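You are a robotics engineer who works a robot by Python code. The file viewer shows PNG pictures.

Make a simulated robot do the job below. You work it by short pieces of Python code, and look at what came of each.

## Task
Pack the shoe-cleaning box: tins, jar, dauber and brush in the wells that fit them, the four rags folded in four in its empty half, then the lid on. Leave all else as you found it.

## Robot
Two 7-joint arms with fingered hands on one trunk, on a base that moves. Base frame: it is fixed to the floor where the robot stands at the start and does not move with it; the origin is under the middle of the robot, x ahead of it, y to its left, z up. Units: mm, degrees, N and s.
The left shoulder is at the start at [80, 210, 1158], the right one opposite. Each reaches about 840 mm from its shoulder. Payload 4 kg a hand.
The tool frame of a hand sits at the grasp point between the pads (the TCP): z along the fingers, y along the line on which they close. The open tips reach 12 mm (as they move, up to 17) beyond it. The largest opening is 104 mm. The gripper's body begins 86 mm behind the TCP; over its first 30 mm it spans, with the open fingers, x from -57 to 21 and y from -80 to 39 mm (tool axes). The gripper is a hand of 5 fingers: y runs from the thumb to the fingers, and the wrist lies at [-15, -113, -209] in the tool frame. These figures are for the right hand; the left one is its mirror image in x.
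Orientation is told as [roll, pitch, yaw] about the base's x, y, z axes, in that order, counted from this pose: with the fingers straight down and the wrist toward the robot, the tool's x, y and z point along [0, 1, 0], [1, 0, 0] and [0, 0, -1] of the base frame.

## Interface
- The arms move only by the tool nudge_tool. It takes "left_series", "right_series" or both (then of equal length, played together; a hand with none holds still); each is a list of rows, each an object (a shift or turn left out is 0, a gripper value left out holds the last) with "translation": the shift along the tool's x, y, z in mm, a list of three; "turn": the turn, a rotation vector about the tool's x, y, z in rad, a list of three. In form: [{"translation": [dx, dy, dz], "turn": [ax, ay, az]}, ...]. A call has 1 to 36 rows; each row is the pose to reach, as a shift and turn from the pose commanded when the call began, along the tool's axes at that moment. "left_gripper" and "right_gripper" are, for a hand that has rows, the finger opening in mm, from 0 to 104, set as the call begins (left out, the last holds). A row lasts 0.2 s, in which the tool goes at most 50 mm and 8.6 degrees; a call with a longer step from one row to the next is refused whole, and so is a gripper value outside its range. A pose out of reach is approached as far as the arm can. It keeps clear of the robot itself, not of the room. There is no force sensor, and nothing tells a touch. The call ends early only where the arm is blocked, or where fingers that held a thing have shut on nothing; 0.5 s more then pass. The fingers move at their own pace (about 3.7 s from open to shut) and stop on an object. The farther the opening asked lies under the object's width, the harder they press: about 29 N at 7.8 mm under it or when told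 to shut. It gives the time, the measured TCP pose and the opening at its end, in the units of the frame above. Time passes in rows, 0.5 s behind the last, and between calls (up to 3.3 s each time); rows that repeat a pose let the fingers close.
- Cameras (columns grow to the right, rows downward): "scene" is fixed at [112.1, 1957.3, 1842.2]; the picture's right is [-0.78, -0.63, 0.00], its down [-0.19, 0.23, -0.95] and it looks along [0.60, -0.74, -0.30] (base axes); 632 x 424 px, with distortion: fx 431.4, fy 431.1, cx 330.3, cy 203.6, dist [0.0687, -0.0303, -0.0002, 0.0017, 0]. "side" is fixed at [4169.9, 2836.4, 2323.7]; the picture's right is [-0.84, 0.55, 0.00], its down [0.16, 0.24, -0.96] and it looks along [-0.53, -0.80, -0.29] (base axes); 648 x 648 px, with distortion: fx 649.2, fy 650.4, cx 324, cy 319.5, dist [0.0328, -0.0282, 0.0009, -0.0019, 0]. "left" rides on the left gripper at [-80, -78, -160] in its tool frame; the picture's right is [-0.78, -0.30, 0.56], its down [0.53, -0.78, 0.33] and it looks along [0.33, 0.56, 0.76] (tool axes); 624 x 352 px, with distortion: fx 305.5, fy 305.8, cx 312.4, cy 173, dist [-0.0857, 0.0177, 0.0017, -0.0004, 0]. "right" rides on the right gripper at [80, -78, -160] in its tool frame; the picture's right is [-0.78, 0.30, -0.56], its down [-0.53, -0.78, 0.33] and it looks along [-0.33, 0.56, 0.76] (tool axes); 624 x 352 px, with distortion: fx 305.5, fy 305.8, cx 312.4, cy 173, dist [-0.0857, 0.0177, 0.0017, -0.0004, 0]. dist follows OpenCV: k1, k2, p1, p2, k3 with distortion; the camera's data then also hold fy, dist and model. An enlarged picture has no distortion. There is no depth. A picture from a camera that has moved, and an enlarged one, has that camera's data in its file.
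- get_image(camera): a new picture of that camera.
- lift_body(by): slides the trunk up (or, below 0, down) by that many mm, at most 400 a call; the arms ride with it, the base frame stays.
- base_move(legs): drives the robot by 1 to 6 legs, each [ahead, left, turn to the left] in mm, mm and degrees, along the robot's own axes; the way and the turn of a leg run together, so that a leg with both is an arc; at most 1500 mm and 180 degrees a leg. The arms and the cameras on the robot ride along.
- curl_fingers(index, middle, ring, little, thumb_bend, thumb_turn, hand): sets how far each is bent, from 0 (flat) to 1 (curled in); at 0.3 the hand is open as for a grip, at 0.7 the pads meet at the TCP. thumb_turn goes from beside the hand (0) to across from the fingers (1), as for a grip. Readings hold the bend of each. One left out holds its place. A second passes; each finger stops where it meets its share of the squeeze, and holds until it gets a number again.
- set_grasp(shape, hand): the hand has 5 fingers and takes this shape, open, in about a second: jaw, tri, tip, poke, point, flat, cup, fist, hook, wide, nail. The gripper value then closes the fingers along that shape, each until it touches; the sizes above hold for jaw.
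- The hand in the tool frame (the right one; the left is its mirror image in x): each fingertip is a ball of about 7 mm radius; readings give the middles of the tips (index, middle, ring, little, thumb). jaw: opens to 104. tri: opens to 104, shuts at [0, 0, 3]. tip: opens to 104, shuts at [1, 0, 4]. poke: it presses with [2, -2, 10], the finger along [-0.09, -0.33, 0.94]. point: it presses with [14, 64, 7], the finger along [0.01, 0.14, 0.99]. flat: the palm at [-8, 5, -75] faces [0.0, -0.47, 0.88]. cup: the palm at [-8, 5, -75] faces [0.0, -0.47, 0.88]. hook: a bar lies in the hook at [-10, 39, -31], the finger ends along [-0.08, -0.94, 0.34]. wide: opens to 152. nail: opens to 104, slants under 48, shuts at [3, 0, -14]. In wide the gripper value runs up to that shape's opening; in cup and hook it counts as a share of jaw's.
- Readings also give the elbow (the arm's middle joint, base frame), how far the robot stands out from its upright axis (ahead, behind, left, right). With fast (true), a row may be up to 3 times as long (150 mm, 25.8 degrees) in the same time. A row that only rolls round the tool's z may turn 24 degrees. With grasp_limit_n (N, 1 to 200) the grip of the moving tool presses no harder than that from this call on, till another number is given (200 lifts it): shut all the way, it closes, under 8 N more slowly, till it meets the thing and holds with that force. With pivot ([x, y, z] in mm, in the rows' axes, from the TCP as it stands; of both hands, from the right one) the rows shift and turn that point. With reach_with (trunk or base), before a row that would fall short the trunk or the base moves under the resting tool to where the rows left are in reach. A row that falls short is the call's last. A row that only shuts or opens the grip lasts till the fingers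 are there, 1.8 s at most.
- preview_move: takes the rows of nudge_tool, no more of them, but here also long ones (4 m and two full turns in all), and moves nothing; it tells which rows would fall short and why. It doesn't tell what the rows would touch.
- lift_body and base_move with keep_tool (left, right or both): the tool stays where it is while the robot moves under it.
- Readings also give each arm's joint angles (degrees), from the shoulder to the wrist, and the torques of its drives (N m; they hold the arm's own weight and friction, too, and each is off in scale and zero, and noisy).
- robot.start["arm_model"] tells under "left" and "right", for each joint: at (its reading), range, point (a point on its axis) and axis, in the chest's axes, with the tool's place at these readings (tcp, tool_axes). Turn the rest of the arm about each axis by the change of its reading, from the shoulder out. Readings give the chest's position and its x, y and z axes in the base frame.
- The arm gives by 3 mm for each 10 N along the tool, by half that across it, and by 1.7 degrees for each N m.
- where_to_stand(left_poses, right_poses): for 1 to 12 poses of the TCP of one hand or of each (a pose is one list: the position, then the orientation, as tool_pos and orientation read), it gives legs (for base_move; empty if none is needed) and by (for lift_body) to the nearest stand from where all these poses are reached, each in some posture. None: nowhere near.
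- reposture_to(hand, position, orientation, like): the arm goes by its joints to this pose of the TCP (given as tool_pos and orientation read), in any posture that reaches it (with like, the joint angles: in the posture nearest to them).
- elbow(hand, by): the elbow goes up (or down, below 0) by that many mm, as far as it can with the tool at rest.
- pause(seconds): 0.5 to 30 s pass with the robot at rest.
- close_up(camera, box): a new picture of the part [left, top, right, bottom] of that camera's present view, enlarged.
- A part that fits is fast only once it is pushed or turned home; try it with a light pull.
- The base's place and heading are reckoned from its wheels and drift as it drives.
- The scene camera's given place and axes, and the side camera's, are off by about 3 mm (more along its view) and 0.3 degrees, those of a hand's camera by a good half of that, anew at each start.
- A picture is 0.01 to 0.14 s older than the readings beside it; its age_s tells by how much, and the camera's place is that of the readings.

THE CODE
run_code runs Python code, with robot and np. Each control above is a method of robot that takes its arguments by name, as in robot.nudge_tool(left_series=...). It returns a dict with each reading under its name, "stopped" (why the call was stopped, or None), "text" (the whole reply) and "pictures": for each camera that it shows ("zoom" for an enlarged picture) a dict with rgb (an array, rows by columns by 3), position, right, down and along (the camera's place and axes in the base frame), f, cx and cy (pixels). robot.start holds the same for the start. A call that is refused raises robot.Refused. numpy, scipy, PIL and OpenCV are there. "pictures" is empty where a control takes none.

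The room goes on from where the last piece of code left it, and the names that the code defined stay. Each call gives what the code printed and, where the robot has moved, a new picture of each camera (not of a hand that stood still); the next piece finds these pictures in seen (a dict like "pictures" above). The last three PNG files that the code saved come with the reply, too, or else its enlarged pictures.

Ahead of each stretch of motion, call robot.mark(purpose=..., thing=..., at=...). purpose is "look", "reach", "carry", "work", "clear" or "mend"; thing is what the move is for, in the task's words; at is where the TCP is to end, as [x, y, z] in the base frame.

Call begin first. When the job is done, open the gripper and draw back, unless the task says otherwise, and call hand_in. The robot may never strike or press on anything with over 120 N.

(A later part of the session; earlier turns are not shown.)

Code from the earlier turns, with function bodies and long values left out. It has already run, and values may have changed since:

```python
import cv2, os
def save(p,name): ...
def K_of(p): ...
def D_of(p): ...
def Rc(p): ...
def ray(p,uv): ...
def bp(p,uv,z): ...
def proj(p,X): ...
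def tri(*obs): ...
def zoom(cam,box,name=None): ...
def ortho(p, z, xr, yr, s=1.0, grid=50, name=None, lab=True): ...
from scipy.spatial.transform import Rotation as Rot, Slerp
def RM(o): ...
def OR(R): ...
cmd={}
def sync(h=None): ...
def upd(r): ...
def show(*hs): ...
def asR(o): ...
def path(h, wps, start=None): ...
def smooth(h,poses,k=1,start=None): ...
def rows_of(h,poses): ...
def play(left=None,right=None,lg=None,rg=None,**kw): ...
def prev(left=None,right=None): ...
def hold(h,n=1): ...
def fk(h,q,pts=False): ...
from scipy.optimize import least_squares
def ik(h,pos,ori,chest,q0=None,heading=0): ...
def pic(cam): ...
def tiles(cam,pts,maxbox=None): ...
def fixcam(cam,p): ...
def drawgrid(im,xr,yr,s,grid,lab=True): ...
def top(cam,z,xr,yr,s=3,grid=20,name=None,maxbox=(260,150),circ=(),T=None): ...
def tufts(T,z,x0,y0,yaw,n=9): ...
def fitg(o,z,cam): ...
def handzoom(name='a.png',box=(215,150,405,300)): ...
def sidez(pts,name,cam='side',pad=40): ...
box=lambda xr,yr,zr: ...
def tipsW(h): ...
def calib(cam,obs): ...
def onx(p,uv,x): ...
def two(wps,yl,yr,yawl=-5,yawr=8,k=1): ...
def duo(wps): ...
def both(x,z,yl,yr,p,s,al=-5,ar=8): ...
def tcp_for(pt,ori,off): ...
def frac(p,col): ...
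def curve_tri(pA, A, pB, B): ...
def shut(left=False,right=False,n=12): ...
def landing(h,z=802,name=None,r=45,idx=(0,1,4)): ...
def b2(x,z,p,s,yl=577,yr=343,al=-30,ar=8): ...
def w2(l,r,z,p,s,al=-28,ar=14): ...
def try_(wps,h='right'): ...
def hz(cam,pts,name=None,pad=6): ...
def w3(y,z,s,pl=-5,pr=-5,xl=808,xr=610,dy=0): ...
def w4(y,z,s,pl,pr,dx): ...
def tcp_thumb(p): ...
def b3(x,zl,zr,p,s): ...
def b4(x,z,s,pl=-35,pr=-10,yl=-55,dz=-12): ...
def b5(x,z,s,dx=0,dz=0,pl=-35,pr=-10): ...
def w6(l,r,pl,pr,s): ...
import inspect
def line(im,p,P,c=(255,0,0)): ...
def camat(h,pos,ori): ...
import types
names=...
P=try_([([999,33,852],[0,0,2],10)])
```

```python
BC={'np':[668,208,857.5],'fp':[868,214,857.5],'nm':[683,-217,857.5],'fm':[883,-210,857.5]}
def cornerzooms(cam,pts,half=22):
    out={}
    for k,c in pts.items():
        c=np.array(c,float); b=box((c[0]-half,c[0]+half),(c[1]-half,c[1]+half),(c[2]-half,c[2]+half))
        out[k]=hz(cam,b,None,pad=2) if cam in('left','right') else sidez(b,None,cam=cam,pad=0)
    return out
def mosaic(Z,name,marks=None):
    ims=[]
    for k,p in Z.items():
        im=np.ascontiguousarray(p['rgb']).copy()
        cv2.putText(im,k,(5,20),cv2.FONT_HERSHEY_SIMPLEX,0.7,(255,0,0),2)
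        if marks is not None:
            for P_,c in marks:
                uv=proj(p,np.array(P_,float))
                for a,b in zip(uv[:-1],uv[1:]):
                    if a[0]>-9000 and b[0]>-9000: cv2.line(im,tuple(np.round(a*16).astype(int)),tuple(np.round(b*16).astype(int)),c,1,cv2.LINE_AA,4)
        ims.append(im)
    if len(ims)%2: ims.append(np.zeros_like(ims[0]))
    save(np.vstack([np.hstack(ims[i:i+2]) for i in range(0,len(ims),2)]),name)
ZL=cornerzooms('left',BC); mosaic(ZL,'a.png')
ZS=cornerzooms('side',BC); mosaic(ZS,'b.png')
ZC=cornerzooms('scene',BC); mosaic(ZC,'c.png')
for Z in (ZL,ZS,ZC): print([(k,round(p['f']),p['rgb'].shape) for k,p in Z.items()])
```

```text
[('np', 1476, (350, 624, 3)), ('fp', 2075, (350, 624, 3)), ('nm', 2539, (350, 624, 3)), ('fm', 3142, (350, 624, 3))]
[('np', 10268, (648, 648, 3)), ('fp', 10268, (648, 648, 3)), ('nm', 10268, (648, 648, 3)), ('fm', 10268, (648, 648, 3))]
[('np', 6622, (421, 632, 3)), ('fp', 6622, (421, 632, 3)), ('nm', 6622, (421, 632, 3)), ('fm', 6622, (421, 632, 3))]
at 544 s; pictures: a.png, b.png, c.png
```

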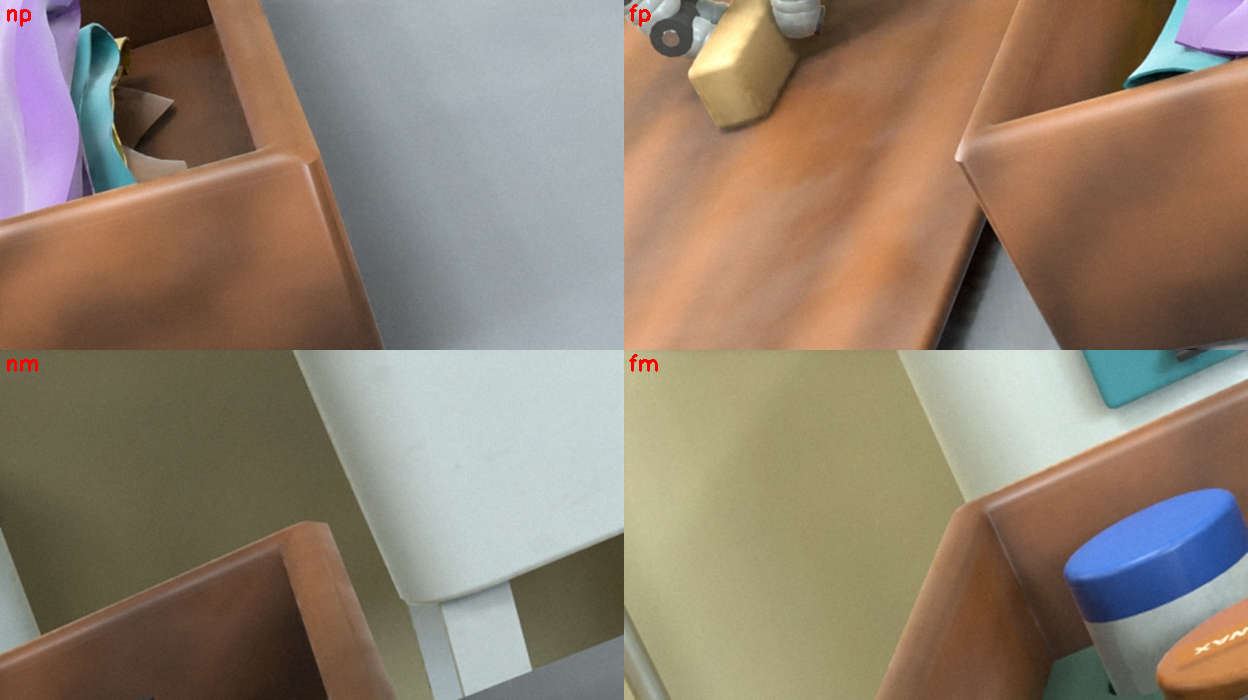

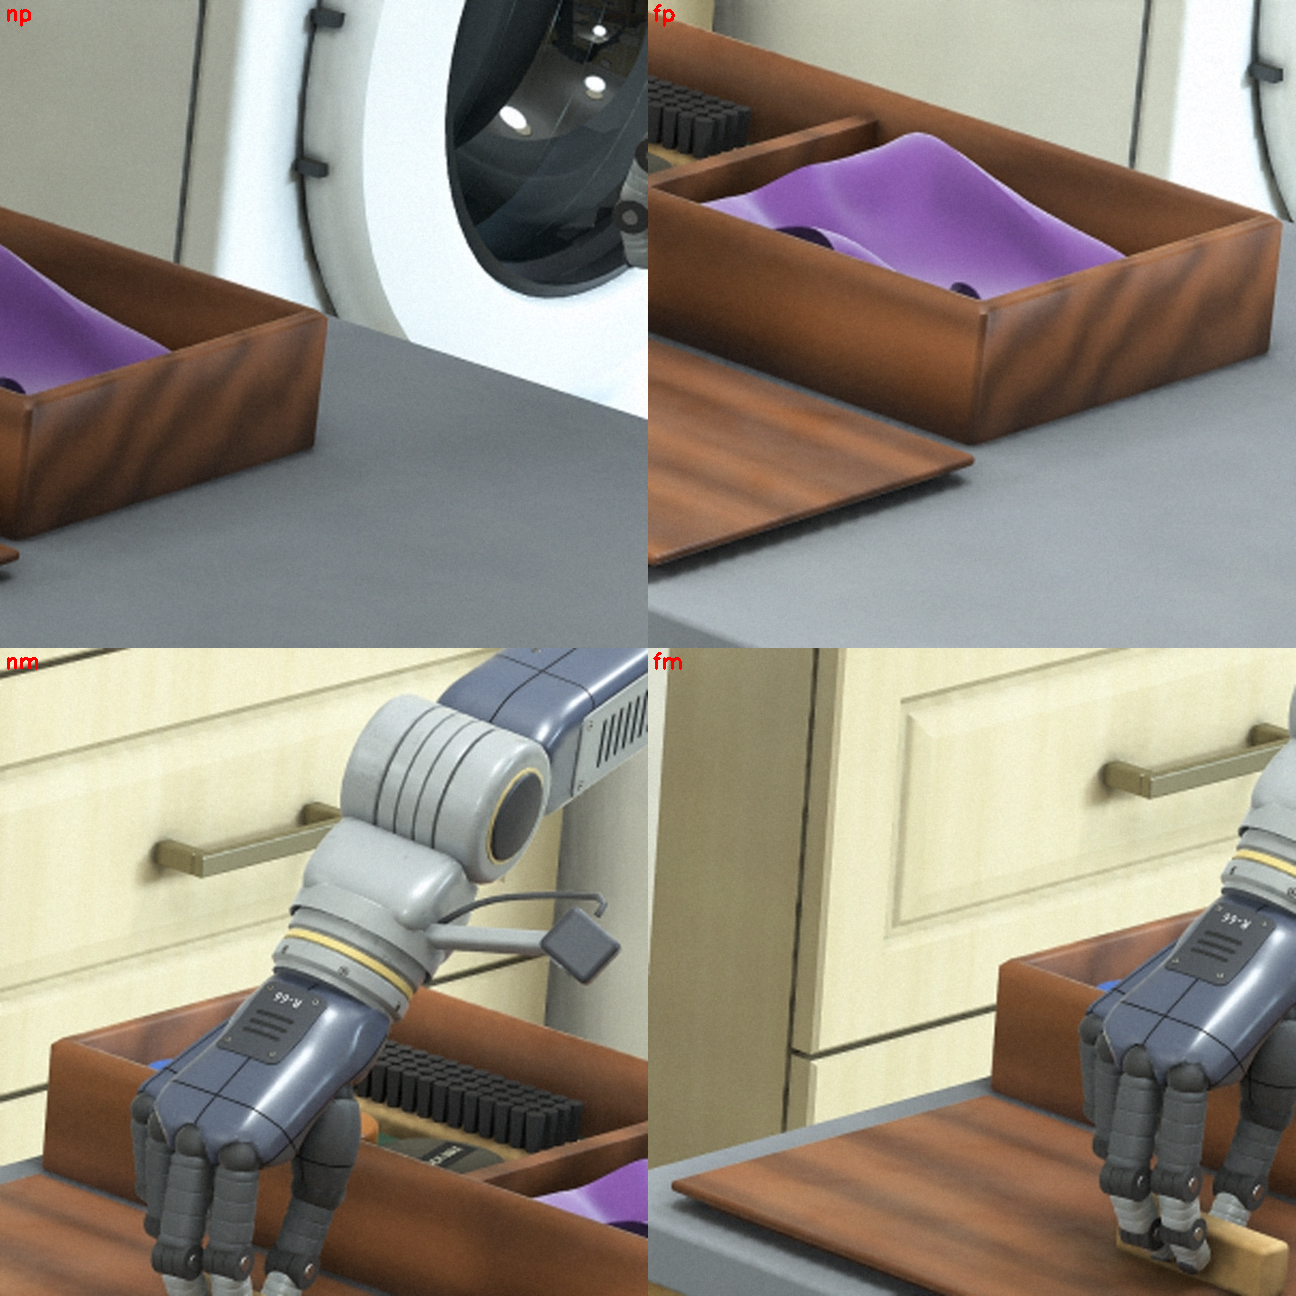

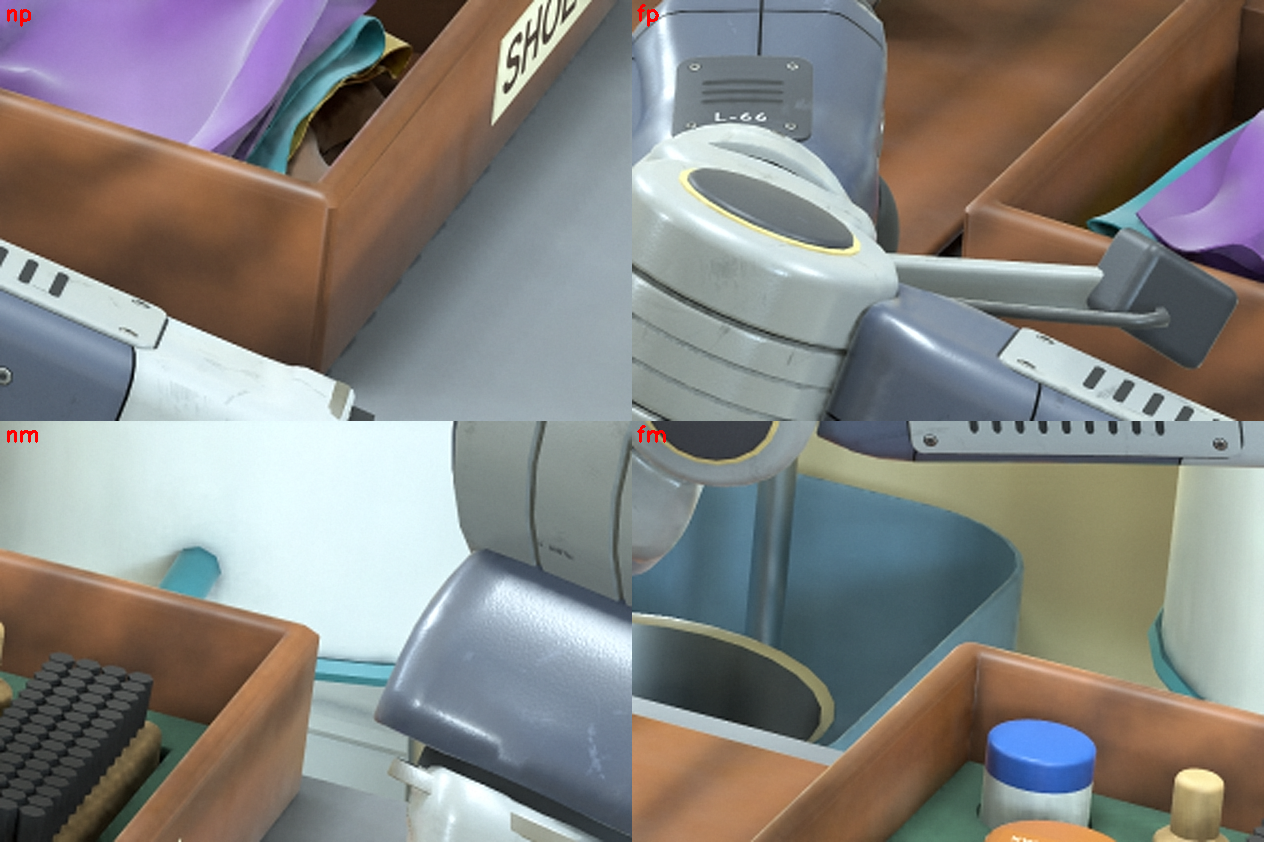

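```python
SG={'np':(-1,1),'fp':(1,1),'nm':(-1,-1),'fm':(1,-1)}
def rect(c,yaw,W,Lg,rx=0,ry=0):
    Rm=Rot.from_euler('xyz',[rx,ry,yaw],degrees=True).as_matrix()
    return {k:np.array(c)+Rm@np.array([s[0]*W/2,s[1]*Lg/2,0]) for k,s in SG.items()}
def shifted(p,t):
    q=dict(p); q['position']=np.array(p['position'])+t; return q
obsB=[('left',ZL['np'],'np',(318,157)),('left',ZL['fp'],'fp',(331,157)),('left',ZL['nm'],'nm',(326,168)),('left',ZL['fm'],'fm',(335,156)),
('side',ZS['np'],'np',(327,315)),('side',ZS['fp'],'fp',(335,309)),('side',ZS['fm'],'fm',(352,314)),
('scene',ZC['np'],'np',(330,203)),('scene',ZC['fp'],'fp',(333,204)),('scene',ZC['nm'],'nm',(319,210)),('scene',ZC['fm'],'fm',(338,220))]
def resid(p,X,uv):
    d=np.linalg.norm(X-np.array(p['position'])); return (proj(p,X)-np.array(uv))*d/p['f']
def fB(v):
    C_=rect(v[:3],v[3],v[4],v[5]); off={'left':np.zeros(3),'side':v[6:9],'scene':v[9:12]}
    e=[resid(shifted(p,off[c]),C_[k],uv) for c,p,k,uv in obsB]
    return np.r_[np.concatenate(e),0.02*v[6:12],0.3*(v[2]-857.5)]
sB=least_squares(fB,np.r_[775,0,857.5,2,200,425,np.zeros(6)]); print(sB.x.round(2)); print(sB.fun[:22].round(1).reshape(-1,2).tolist())
OFF={'left':np.zeros(3),'side':sB.x[6:9],'scene':sB.x[9:12]}
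LC=rect([999,33,814],2,200,425)
YL=cornerzooms('left',LC); mosaic(YL,'a.png')
YS=cornerzooms('side',LC); mosaic(YS,'b.png')
```

```text
[770.74  -0.29 861.43   1.95 197.62 420.89  22.89  21.52   6.92  -4.9    8.61   5.4 ]
[[-0.9, 0.4], [0.2, 0.2], [0.3, -1.0], [0.7, 0.8], [-0.2, -1.2], [0.7, -0.0], [-0.5, 1.2], [0.0, -0.1], [0.5, 0.2], [0.4, 0.1], [-1.0, -0.2]]
at 544 s; pictures: a.png, b.png
```

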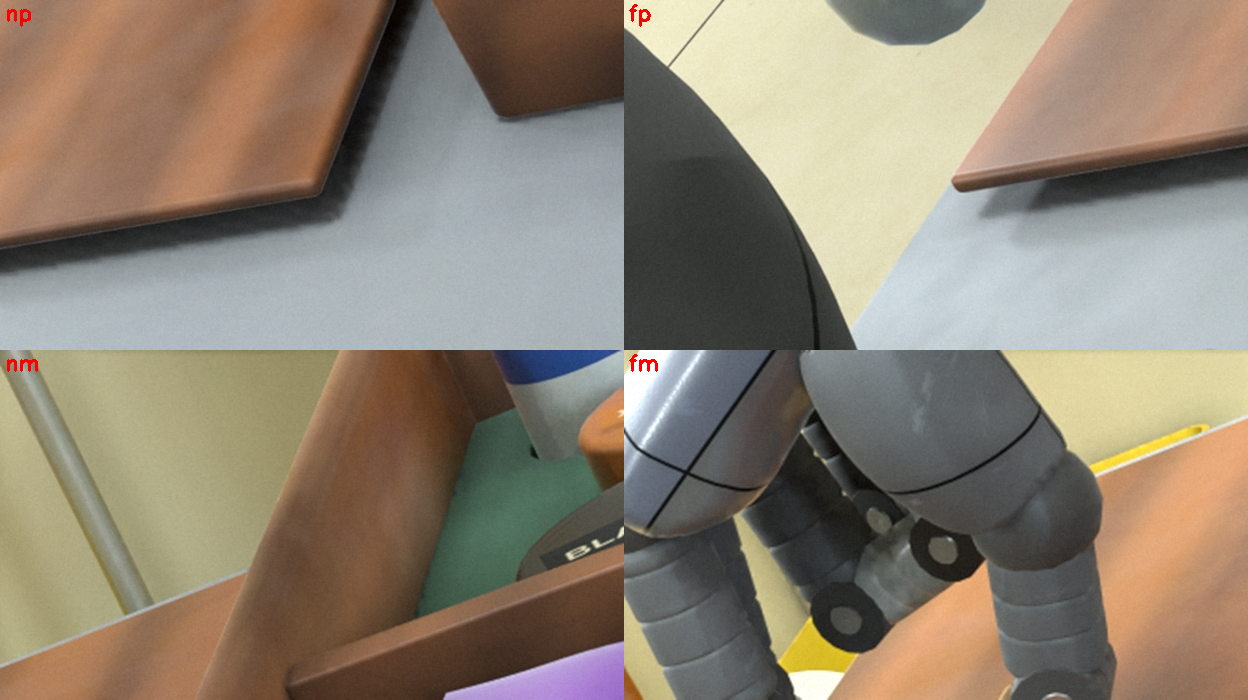

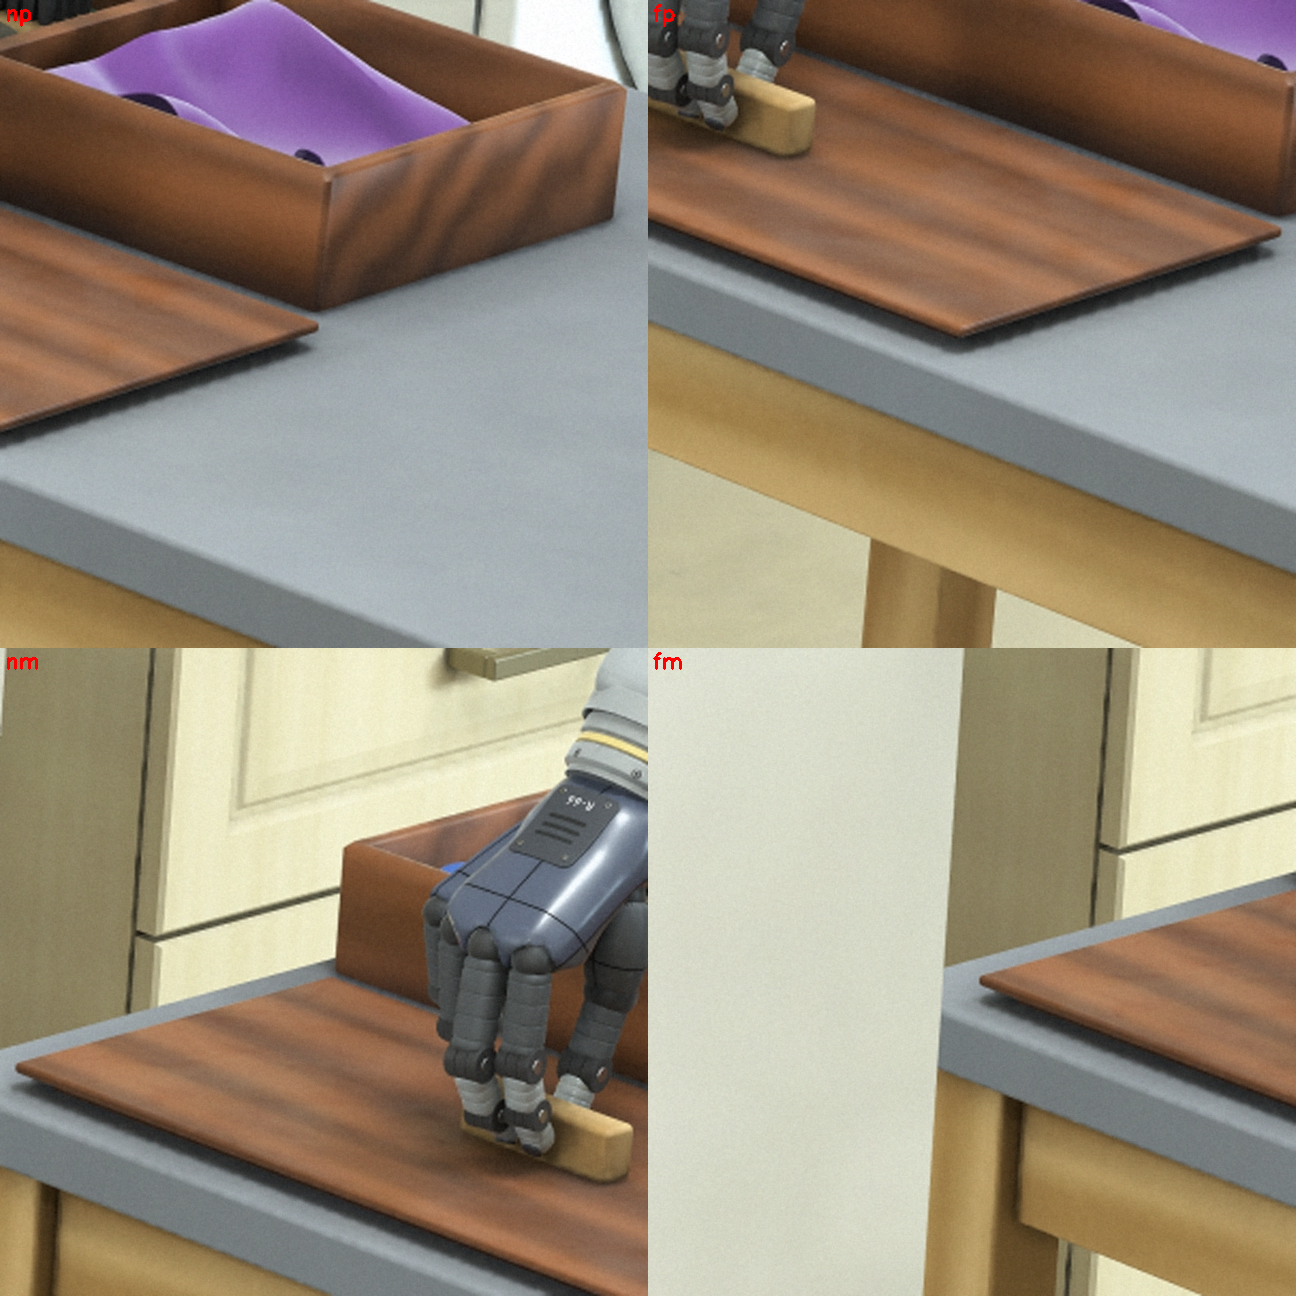

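```python
obsL=[('left',YL['np'],'np',(320,181)),('left',YL['fp'],'fp',(327,176)),('side',YS['np'],'np',(319,322)),('side',YS['fp'],'fp',(314,327)),('side',YS['nm'],'nm',(330,329)),('side',YS['fm'],'fm',(331,328))]
def fBL(v):
    off={'left':np.zeros(3),'side':v[6:9],'scene':v[9:12]}
    C_=rect(v[12:15],v[15],v[16],v[17])
    e=[resid(shifted(p,off[c]),C_[k],uv) for c,p,k,uv in obsL]
    return np.r_[fB(v[:12]),np.concatenate(e)]
sL=least_squares(fBL,np.r_[sB.x,999,33,814,2,200,425]); v=sL.x
print('box',v[:6].round(2),'lid',v[12:].round(2),'off',v[6:12].round(1)); print(np.abs(sL.fun).max().round(2))
print('shift',(v[:3]-v[12:15]).round(1),'yaw',(v[3]-v[15]).round(2))
BOX=v[:6].copy(); OFF={'left':np.zeros(3),'side':v[6:9].copy(),'scene':v[9:12].copy()}
robot.mark(purpose='carry',thing='lid',at=[775,-2,880])
r=play(right=path('right',[([999.5,33,838],[0,0,2],5),([1000,33,862],[0,0,2],12)]))
show('right'); print(tipsW('right'))
hz('left',box((885,1110),(-190,250),(800,880)),'a.png')
sidez(box((885,1110),(-190,250),(800,880)),'c.png',cam='side')
```

```text
box [770.71  -0.25 861.55   1.95 197.59 420.86] lid [998.92  30.9  811.94   1.6  200.31 423.28] off [22.9 21.6  7.3 -4.8  8.4  5.4]
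1.44
shift [-228.2  -31.1   49.6] yaw 0.36
right [1000.4, 31.4, 861.3] [0.1, -0.3, 1.8] w 11.2 q [34.7, 56.7, -68.1, 53.1, 41.6, -48.8, 15.7] elb [595.0, -73.0, 1084.0]
t 545.5 base [320.8, 293.1, -0.1] chest [325.7, 291.6, 1254.9]
[[1013.04   40.51  857.18]
 [1014.83   25.16  857.16]
 [ 996.04    6.54  926.03]
 [ 995.52   -6.4   931.7 ]
 [ 987.38   32.4   858.73]]
at 546 s; pictures: scene, right, side, a.png, c.png
```

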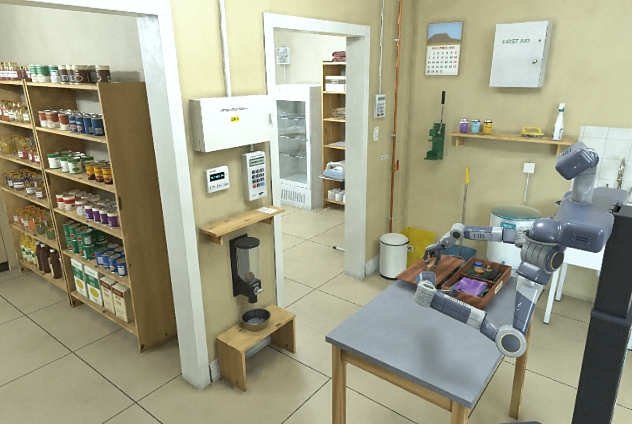

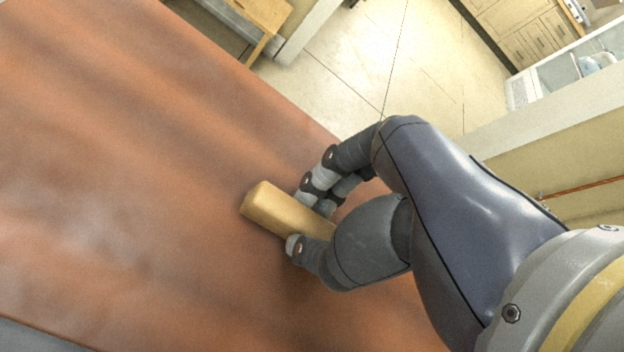

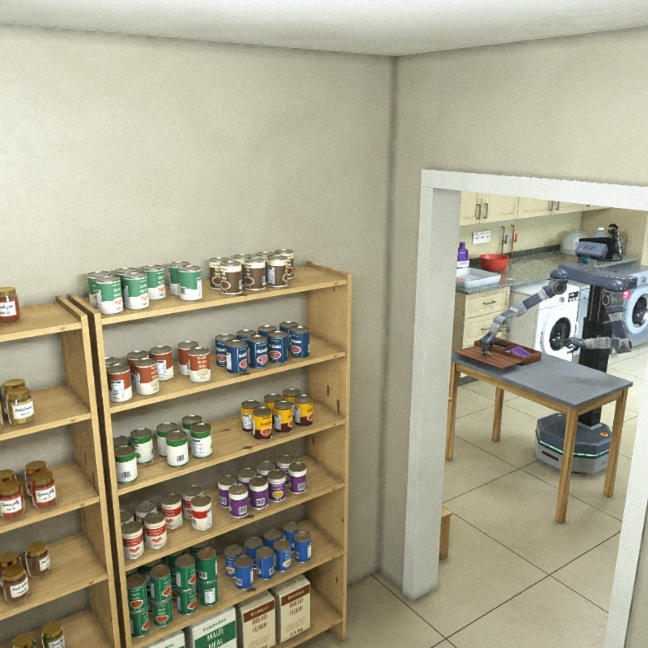

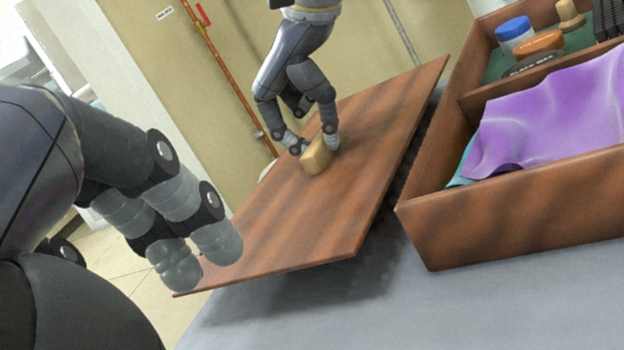

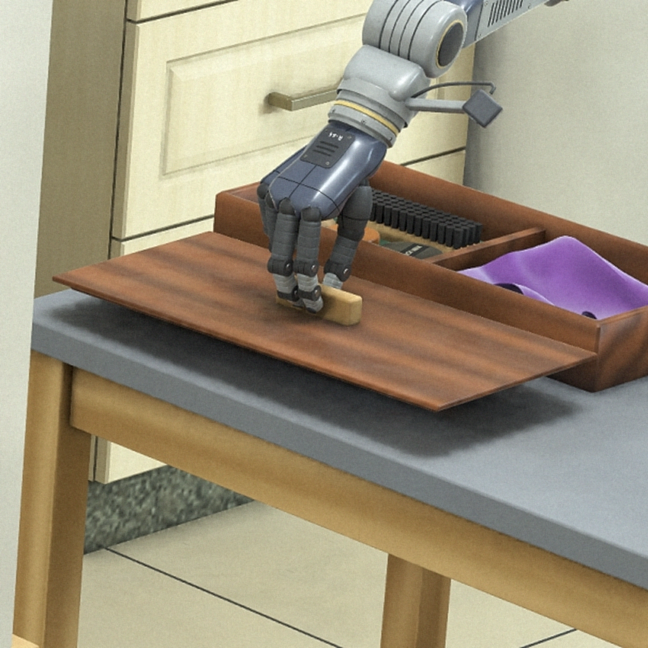

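```python
P=try_([([999,33,900],[0,0,2],16),([975,30,915],[0,0,2],20),([800,5,915],[0,0,2.2],28),([771.5,1.5,902],[0,0,2.3],12)])
r=play(right=P)
show('right'); print(tipsW('right'))
HC=rect([771,0,886],2,200,423)
YL=cornerzooms('left',{k:c-[0,0,12] for k,c in HC.items()},half=28); mosaic(YL,'a.png')
YS=cornerzooms('side',{k:c-[0,0,12] for k,c in HC.items()}); mosaic(YS,'b.png')
YC=cornerzooms('scene',{k:c-[0,0,12] for k,c in HC.items()}); mosaic(YC,'c.png')
```

```text
15 every row is in reach
right fingertips at the last pose, as now bent (base frame): [[784.0, 10.0, 897.0], [786.0, -6.0, 897.0], [767.0, -24.0, 966.0], [767.0, -36.0, 972.0], [758.0, 1.0, 898.0]]
right [771.1, 1.1, 901.5] [0.1, -0.5, 2.4] w 11.6 q [90.6, 38.2, -92.6, 110.9, 31.6, -68.0, 13.0] elb [381.0, -104.0, 1020.0]
t 549.0 base [320.8, 293.1, -0.1] chest [324.1, 291.3, 1254.5]
[[783.68   9.84 898.03]
 [784.63 -10.74 898.89]
 [767.87 -23.57 966.12]
 [766.37 -36.75 971.88]
 [758.49   1.88 897.99]]
at 549 s; pictures: scene, right, side, a.png, b.png, c.png
```

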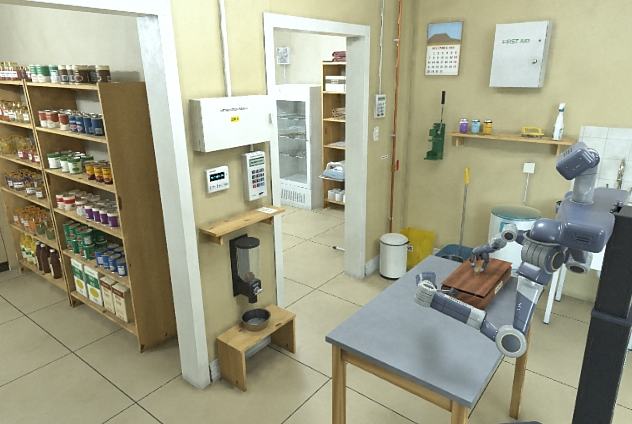

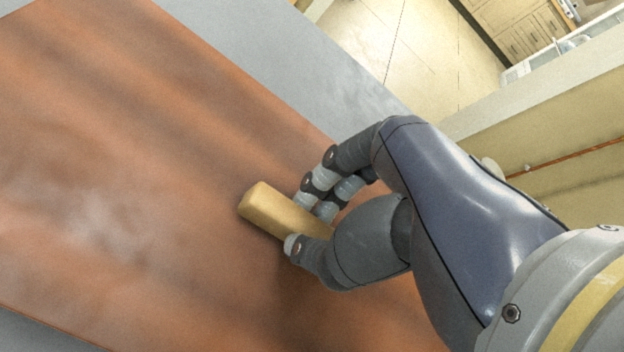

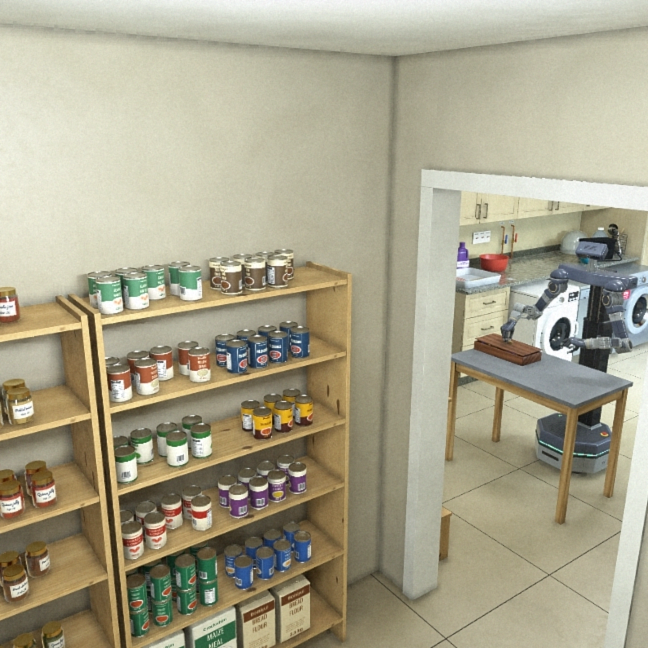

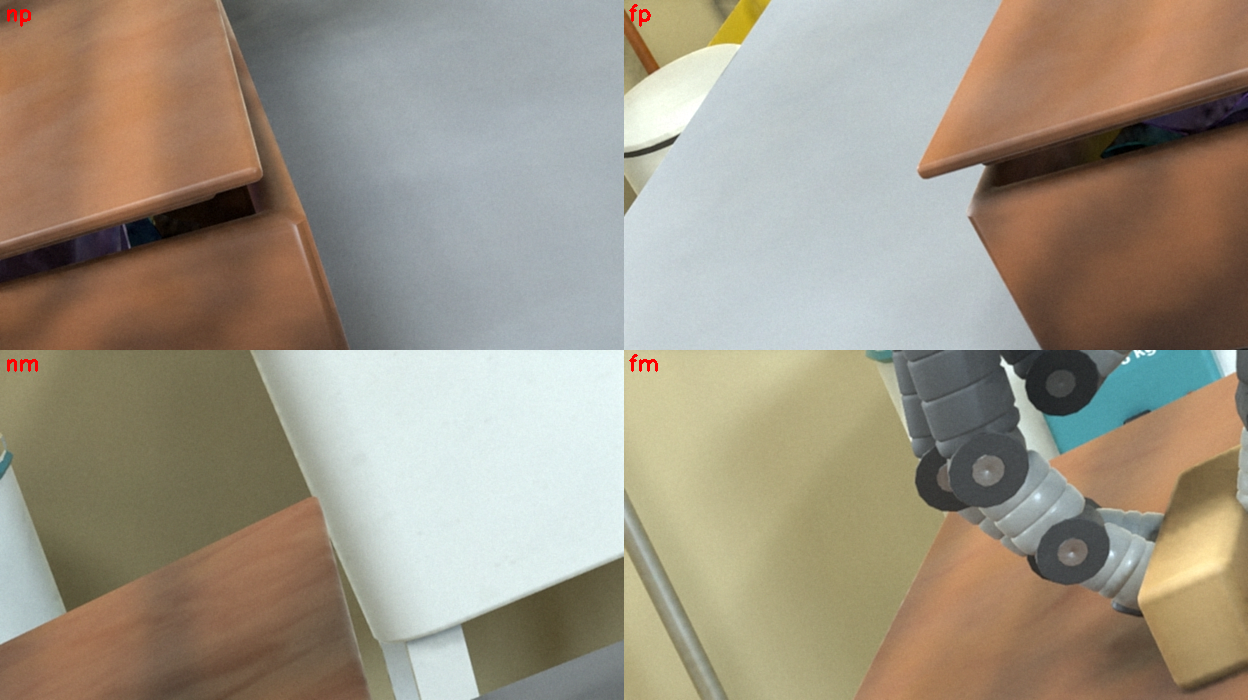

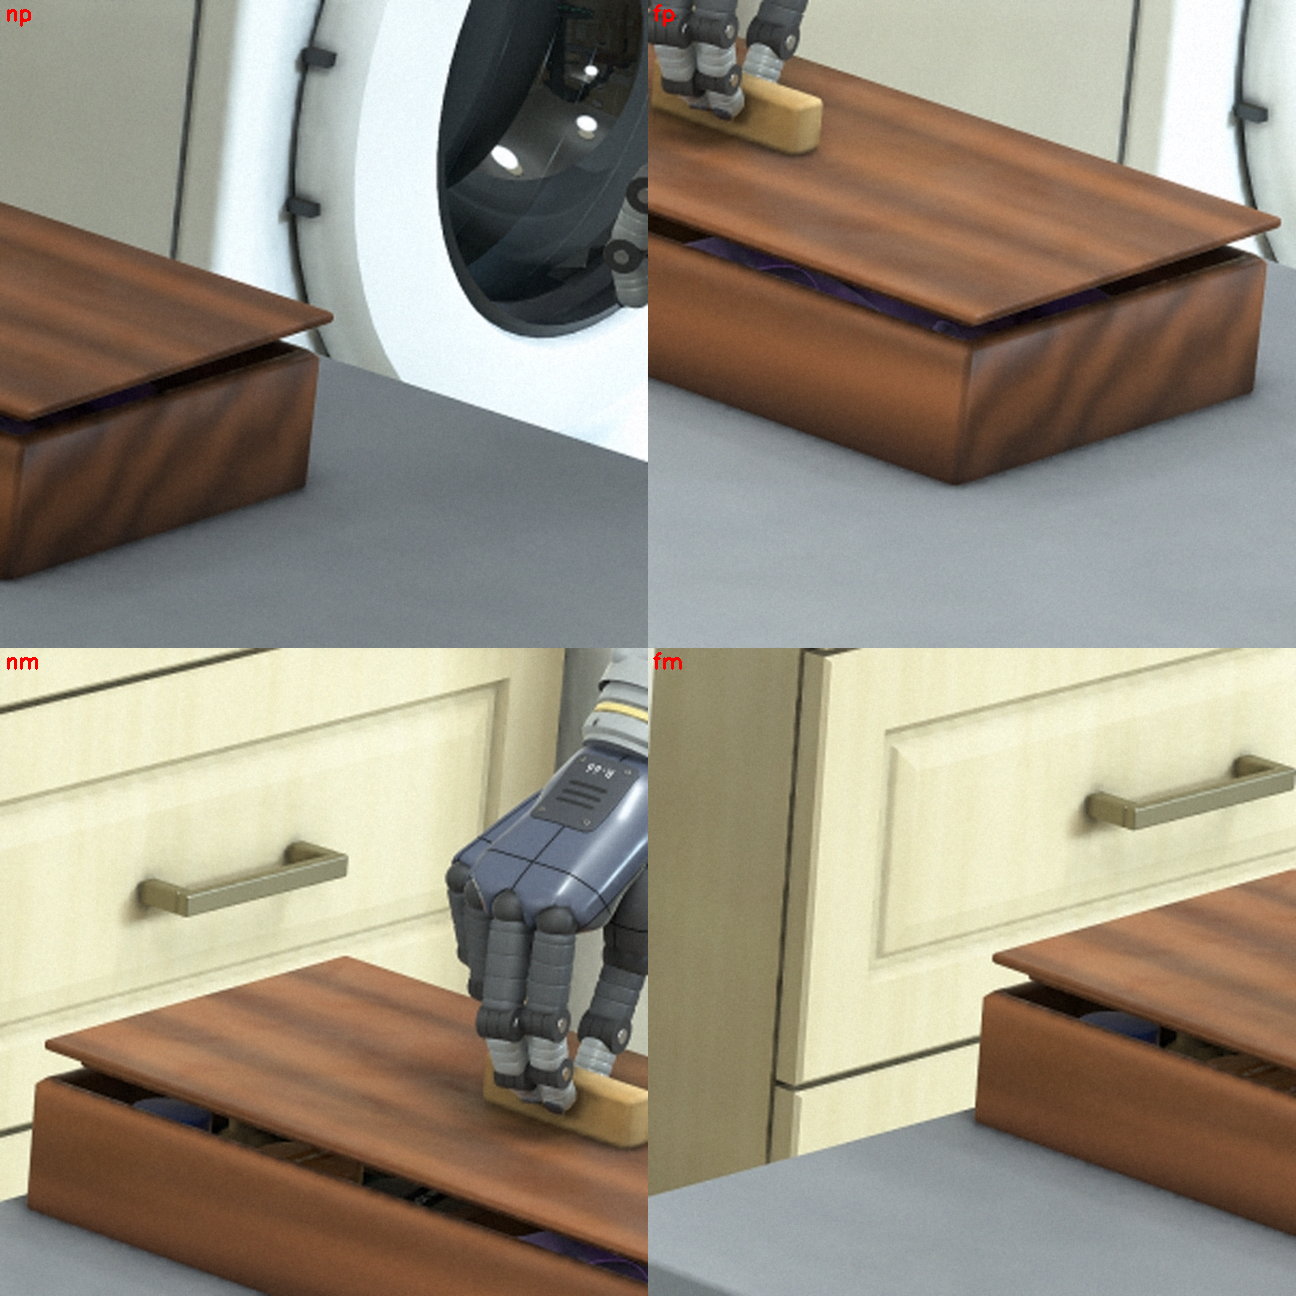

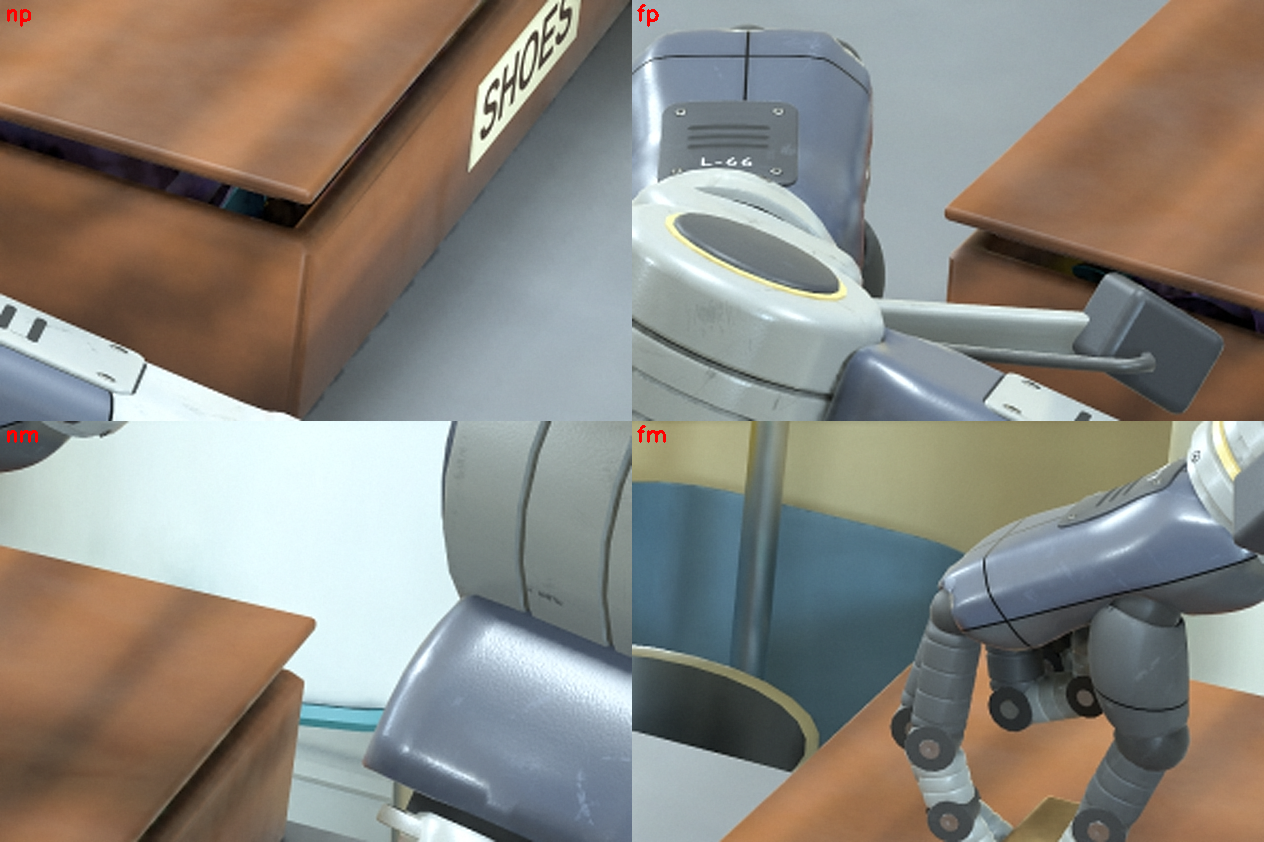

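```python
obsH=[('left',YL['np'],'np',(261,168)),('left',YL['fp'],'fp',(293,166)),('left',YL['nm'],'nm',(317,145)),
('side',YS['np'],'np',(334,314)),('side',YS['fp'],'fp',(325,316)),('side',YS['nm'],'nm',(345,308)),('side',YS['fm'],'fm',(343,307)),
('scene',YC['np'],'np',(311,193)),('scene',YC['fp'],'fp',(312,210)),('scene',YC['nm'],'nm',(317,198))]
def fitlid(obs,show_=True):
    def f(v):
        off={'left':np.zeros(3),'side':v[6:9],'scene':v[9:12]}
        C_=rect(v[12:15],v[15],v[16],v[17],v[18],v[19])
        e=[resid(shifted(p,off[c]),C_[k],uv) for c,p,k,uv in obs]
        return np.r_[fB(v[:12]),np.concatenate(e)]
    s=least_squares(f,np.r_[sB.x,771,0,880,2,200,423,0,0]); v=s.x
    print('box',v[:6].round(2)); print('lid',v[12:].round(2),'max res',np.abs(s.fun).max().round(2))
    print('lid-box',(v[12:15]-v[:3]).round(2),'yaw',(v[15]-v[3]).round(2),'roll,pitch',v[18:].round(2))
    Cb=rect(v[:3],v[3],v[4],v[5]); Cl=rect(v[12:15],v[15],v[16],v[17],v[18],v[19])
    print({k:(Cl[k]-Cb[k]).round(1).tolist() for k in Cb})
    return v
v=fitlid(obsH)
Cb=rect(BOX[:3],*BOX[3:6])
for c,Z in (('left',YL),('side',YS),('scene',YC)):
    print(c,{k:proj(shifted(Z[k],OFF[c]),Cb[k]).round().tolist() for k in Z})
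```

```text
box [770.75   0.96 862.2    1.93 197.33 419.29]
lid [770.28   4.19 882.03   0.94 198.24 421.51  -0.33   1.22] max res 3.73
lid-box [-0.48  3.22 19.83] yaw -0.99 roll,pitch [-0.33  1.22]
{'np': [2.6, 6.1, 20.7], 'fp': [3.6, 2.7, 16.5], 'nm': [-4.5, 3.7, 23.1], 'fm': [-3.6, 0.3, 18.9]}
left {'np': [302.0, 220.0], 'fp': [343.0, 213.0], 'nm': [316.0, 221.0], 'fm': [338.0, 216.0]}
side {'np': [318.0, 352.0], 'fp': [321.0, 349.0], 'nm': [329.0, 356.0], 'fm': [335.0, 349.0]}
scene {'np': [307.0, 249.0], 'fp': [319.0, 251.0], 'nm': [305.0, 255.0], 'fm': [320.0, 250.0]}
at 549 s; pictures: none, as the robot has not moved
```

```python
obsB2=[('left',YL['np'],'np',(305,219)),('left',YL['fp'],'fp',(343,214)),('side',YS['np'],'np',(319,357)),('side',YS['fp'],'fp',(320,351)),('side',YS['fm'],'fm',(336,349)),
('scene',YC['np'],'np',(305,243)),('scene',YC['fp'],'fp',(317,254)),('scene',YC['nm'],'nm',(304,258))]
def fit2(obsb,obsl):
    def f(v):
        off={'left':v[20:23],'side':v[6:9],'scene':v[9:12]}
        C_=rect(v[12:15],v[15],v[16],v[17],v[18],v[19]); B_=rect(v[:3],v[3],v[4],v[5])
        e=[resid(shifted(p,off[c]),C_[k],uv) for c,p,k,uv in obsl]+[resid(shifted(p,off[c]),B_[k],uv) for c,p,k,uv in obsb]
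        return np.r_[np.concatenate(e),0.3*v[20:23],fB(v[:12])]
    s=least_squares(f,np.r_[sB.x,771,0,880,2,200,423,0,0,0,0,0]); v=s.x
    for (c,p,k,uv),e in zip(obsl+obsb,s.fun[:2*len(obsl+obsb)].reshape(-1,2)): print(c,k,e.round(1))
    print('box',v[:6].round(2)); print('lid',v[12:].round(2))
    print('lid-box',(v[12:15]-v[:3]).round(2),'yaw',(v[15]-v[3]).round(2),'roll,pitch',v[18:20].round(2))
    return v
v=fit2(obsB2,obsH)
print(YL['np']['position'],YL['fp']['position'],YL['nm']['position'],ZL['np']['position'])
Cl=rect(v[12:15],*v[15:20]); Cb=rect(v[:3],*v[3:6]); order=['np','fp','fm','nm','np']
mk=[([Cl[k] for k in order],(0,255,0)),([Cb[k] for k in order],(0,255,255))]
mosaic({k:shifted(p,v[20:23]) for k,p in YL.items()},'a.png',mk)
mosaic({k:shifted(p,v[6:9]) for k,p in YS.items()},'b.png',mk)
mosaic({k:shifted(p,v[9:12]) for k,p in YC.items()},'c.png',mk)
```

```text
left np [ 3.2 -0.1]
left fp [1.8 1.4]
left nm [-2.5 -0.6]
side np [-1.  -0.7]
side fp [-0.1 -0. ]
side nm [0.4 0.4]
side fm [0.2 0.3]
scene np [-4.  -0.7]
scene fp [-0.5 -2.5]
scene nm [2.4 1.5]
left np [-1.5 -0. ]
left fp [-0.7 -0.5]
side np [ 0.2 -1.6]
side fp [ 0.6 -0.3]
side fm [-0.6  0.2]
scene np [0.7 1.8]
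scene fp [ 1.1 -1.1]
scene nm [ 0.1 -0.4]
box [770.26   2.45 862.35   1.93 196.9  418.46]
lid [769.65   5.47 882.17   0.94 197.58 421.02  -0.31   1.19  -0.09  -0.51  -0.67]
lid-box [-0.6   3.01 19.83] yaw -0.99 roll,pitch [-0.31  1.19]
[ 657.   584.4 1064.5] [ 657.   584.4 1064.5] [ 657.   584.4 1064.5] [ 657.   584.7 1064.4]
at 549 s; pictures: a.png, b.png, c.png
```

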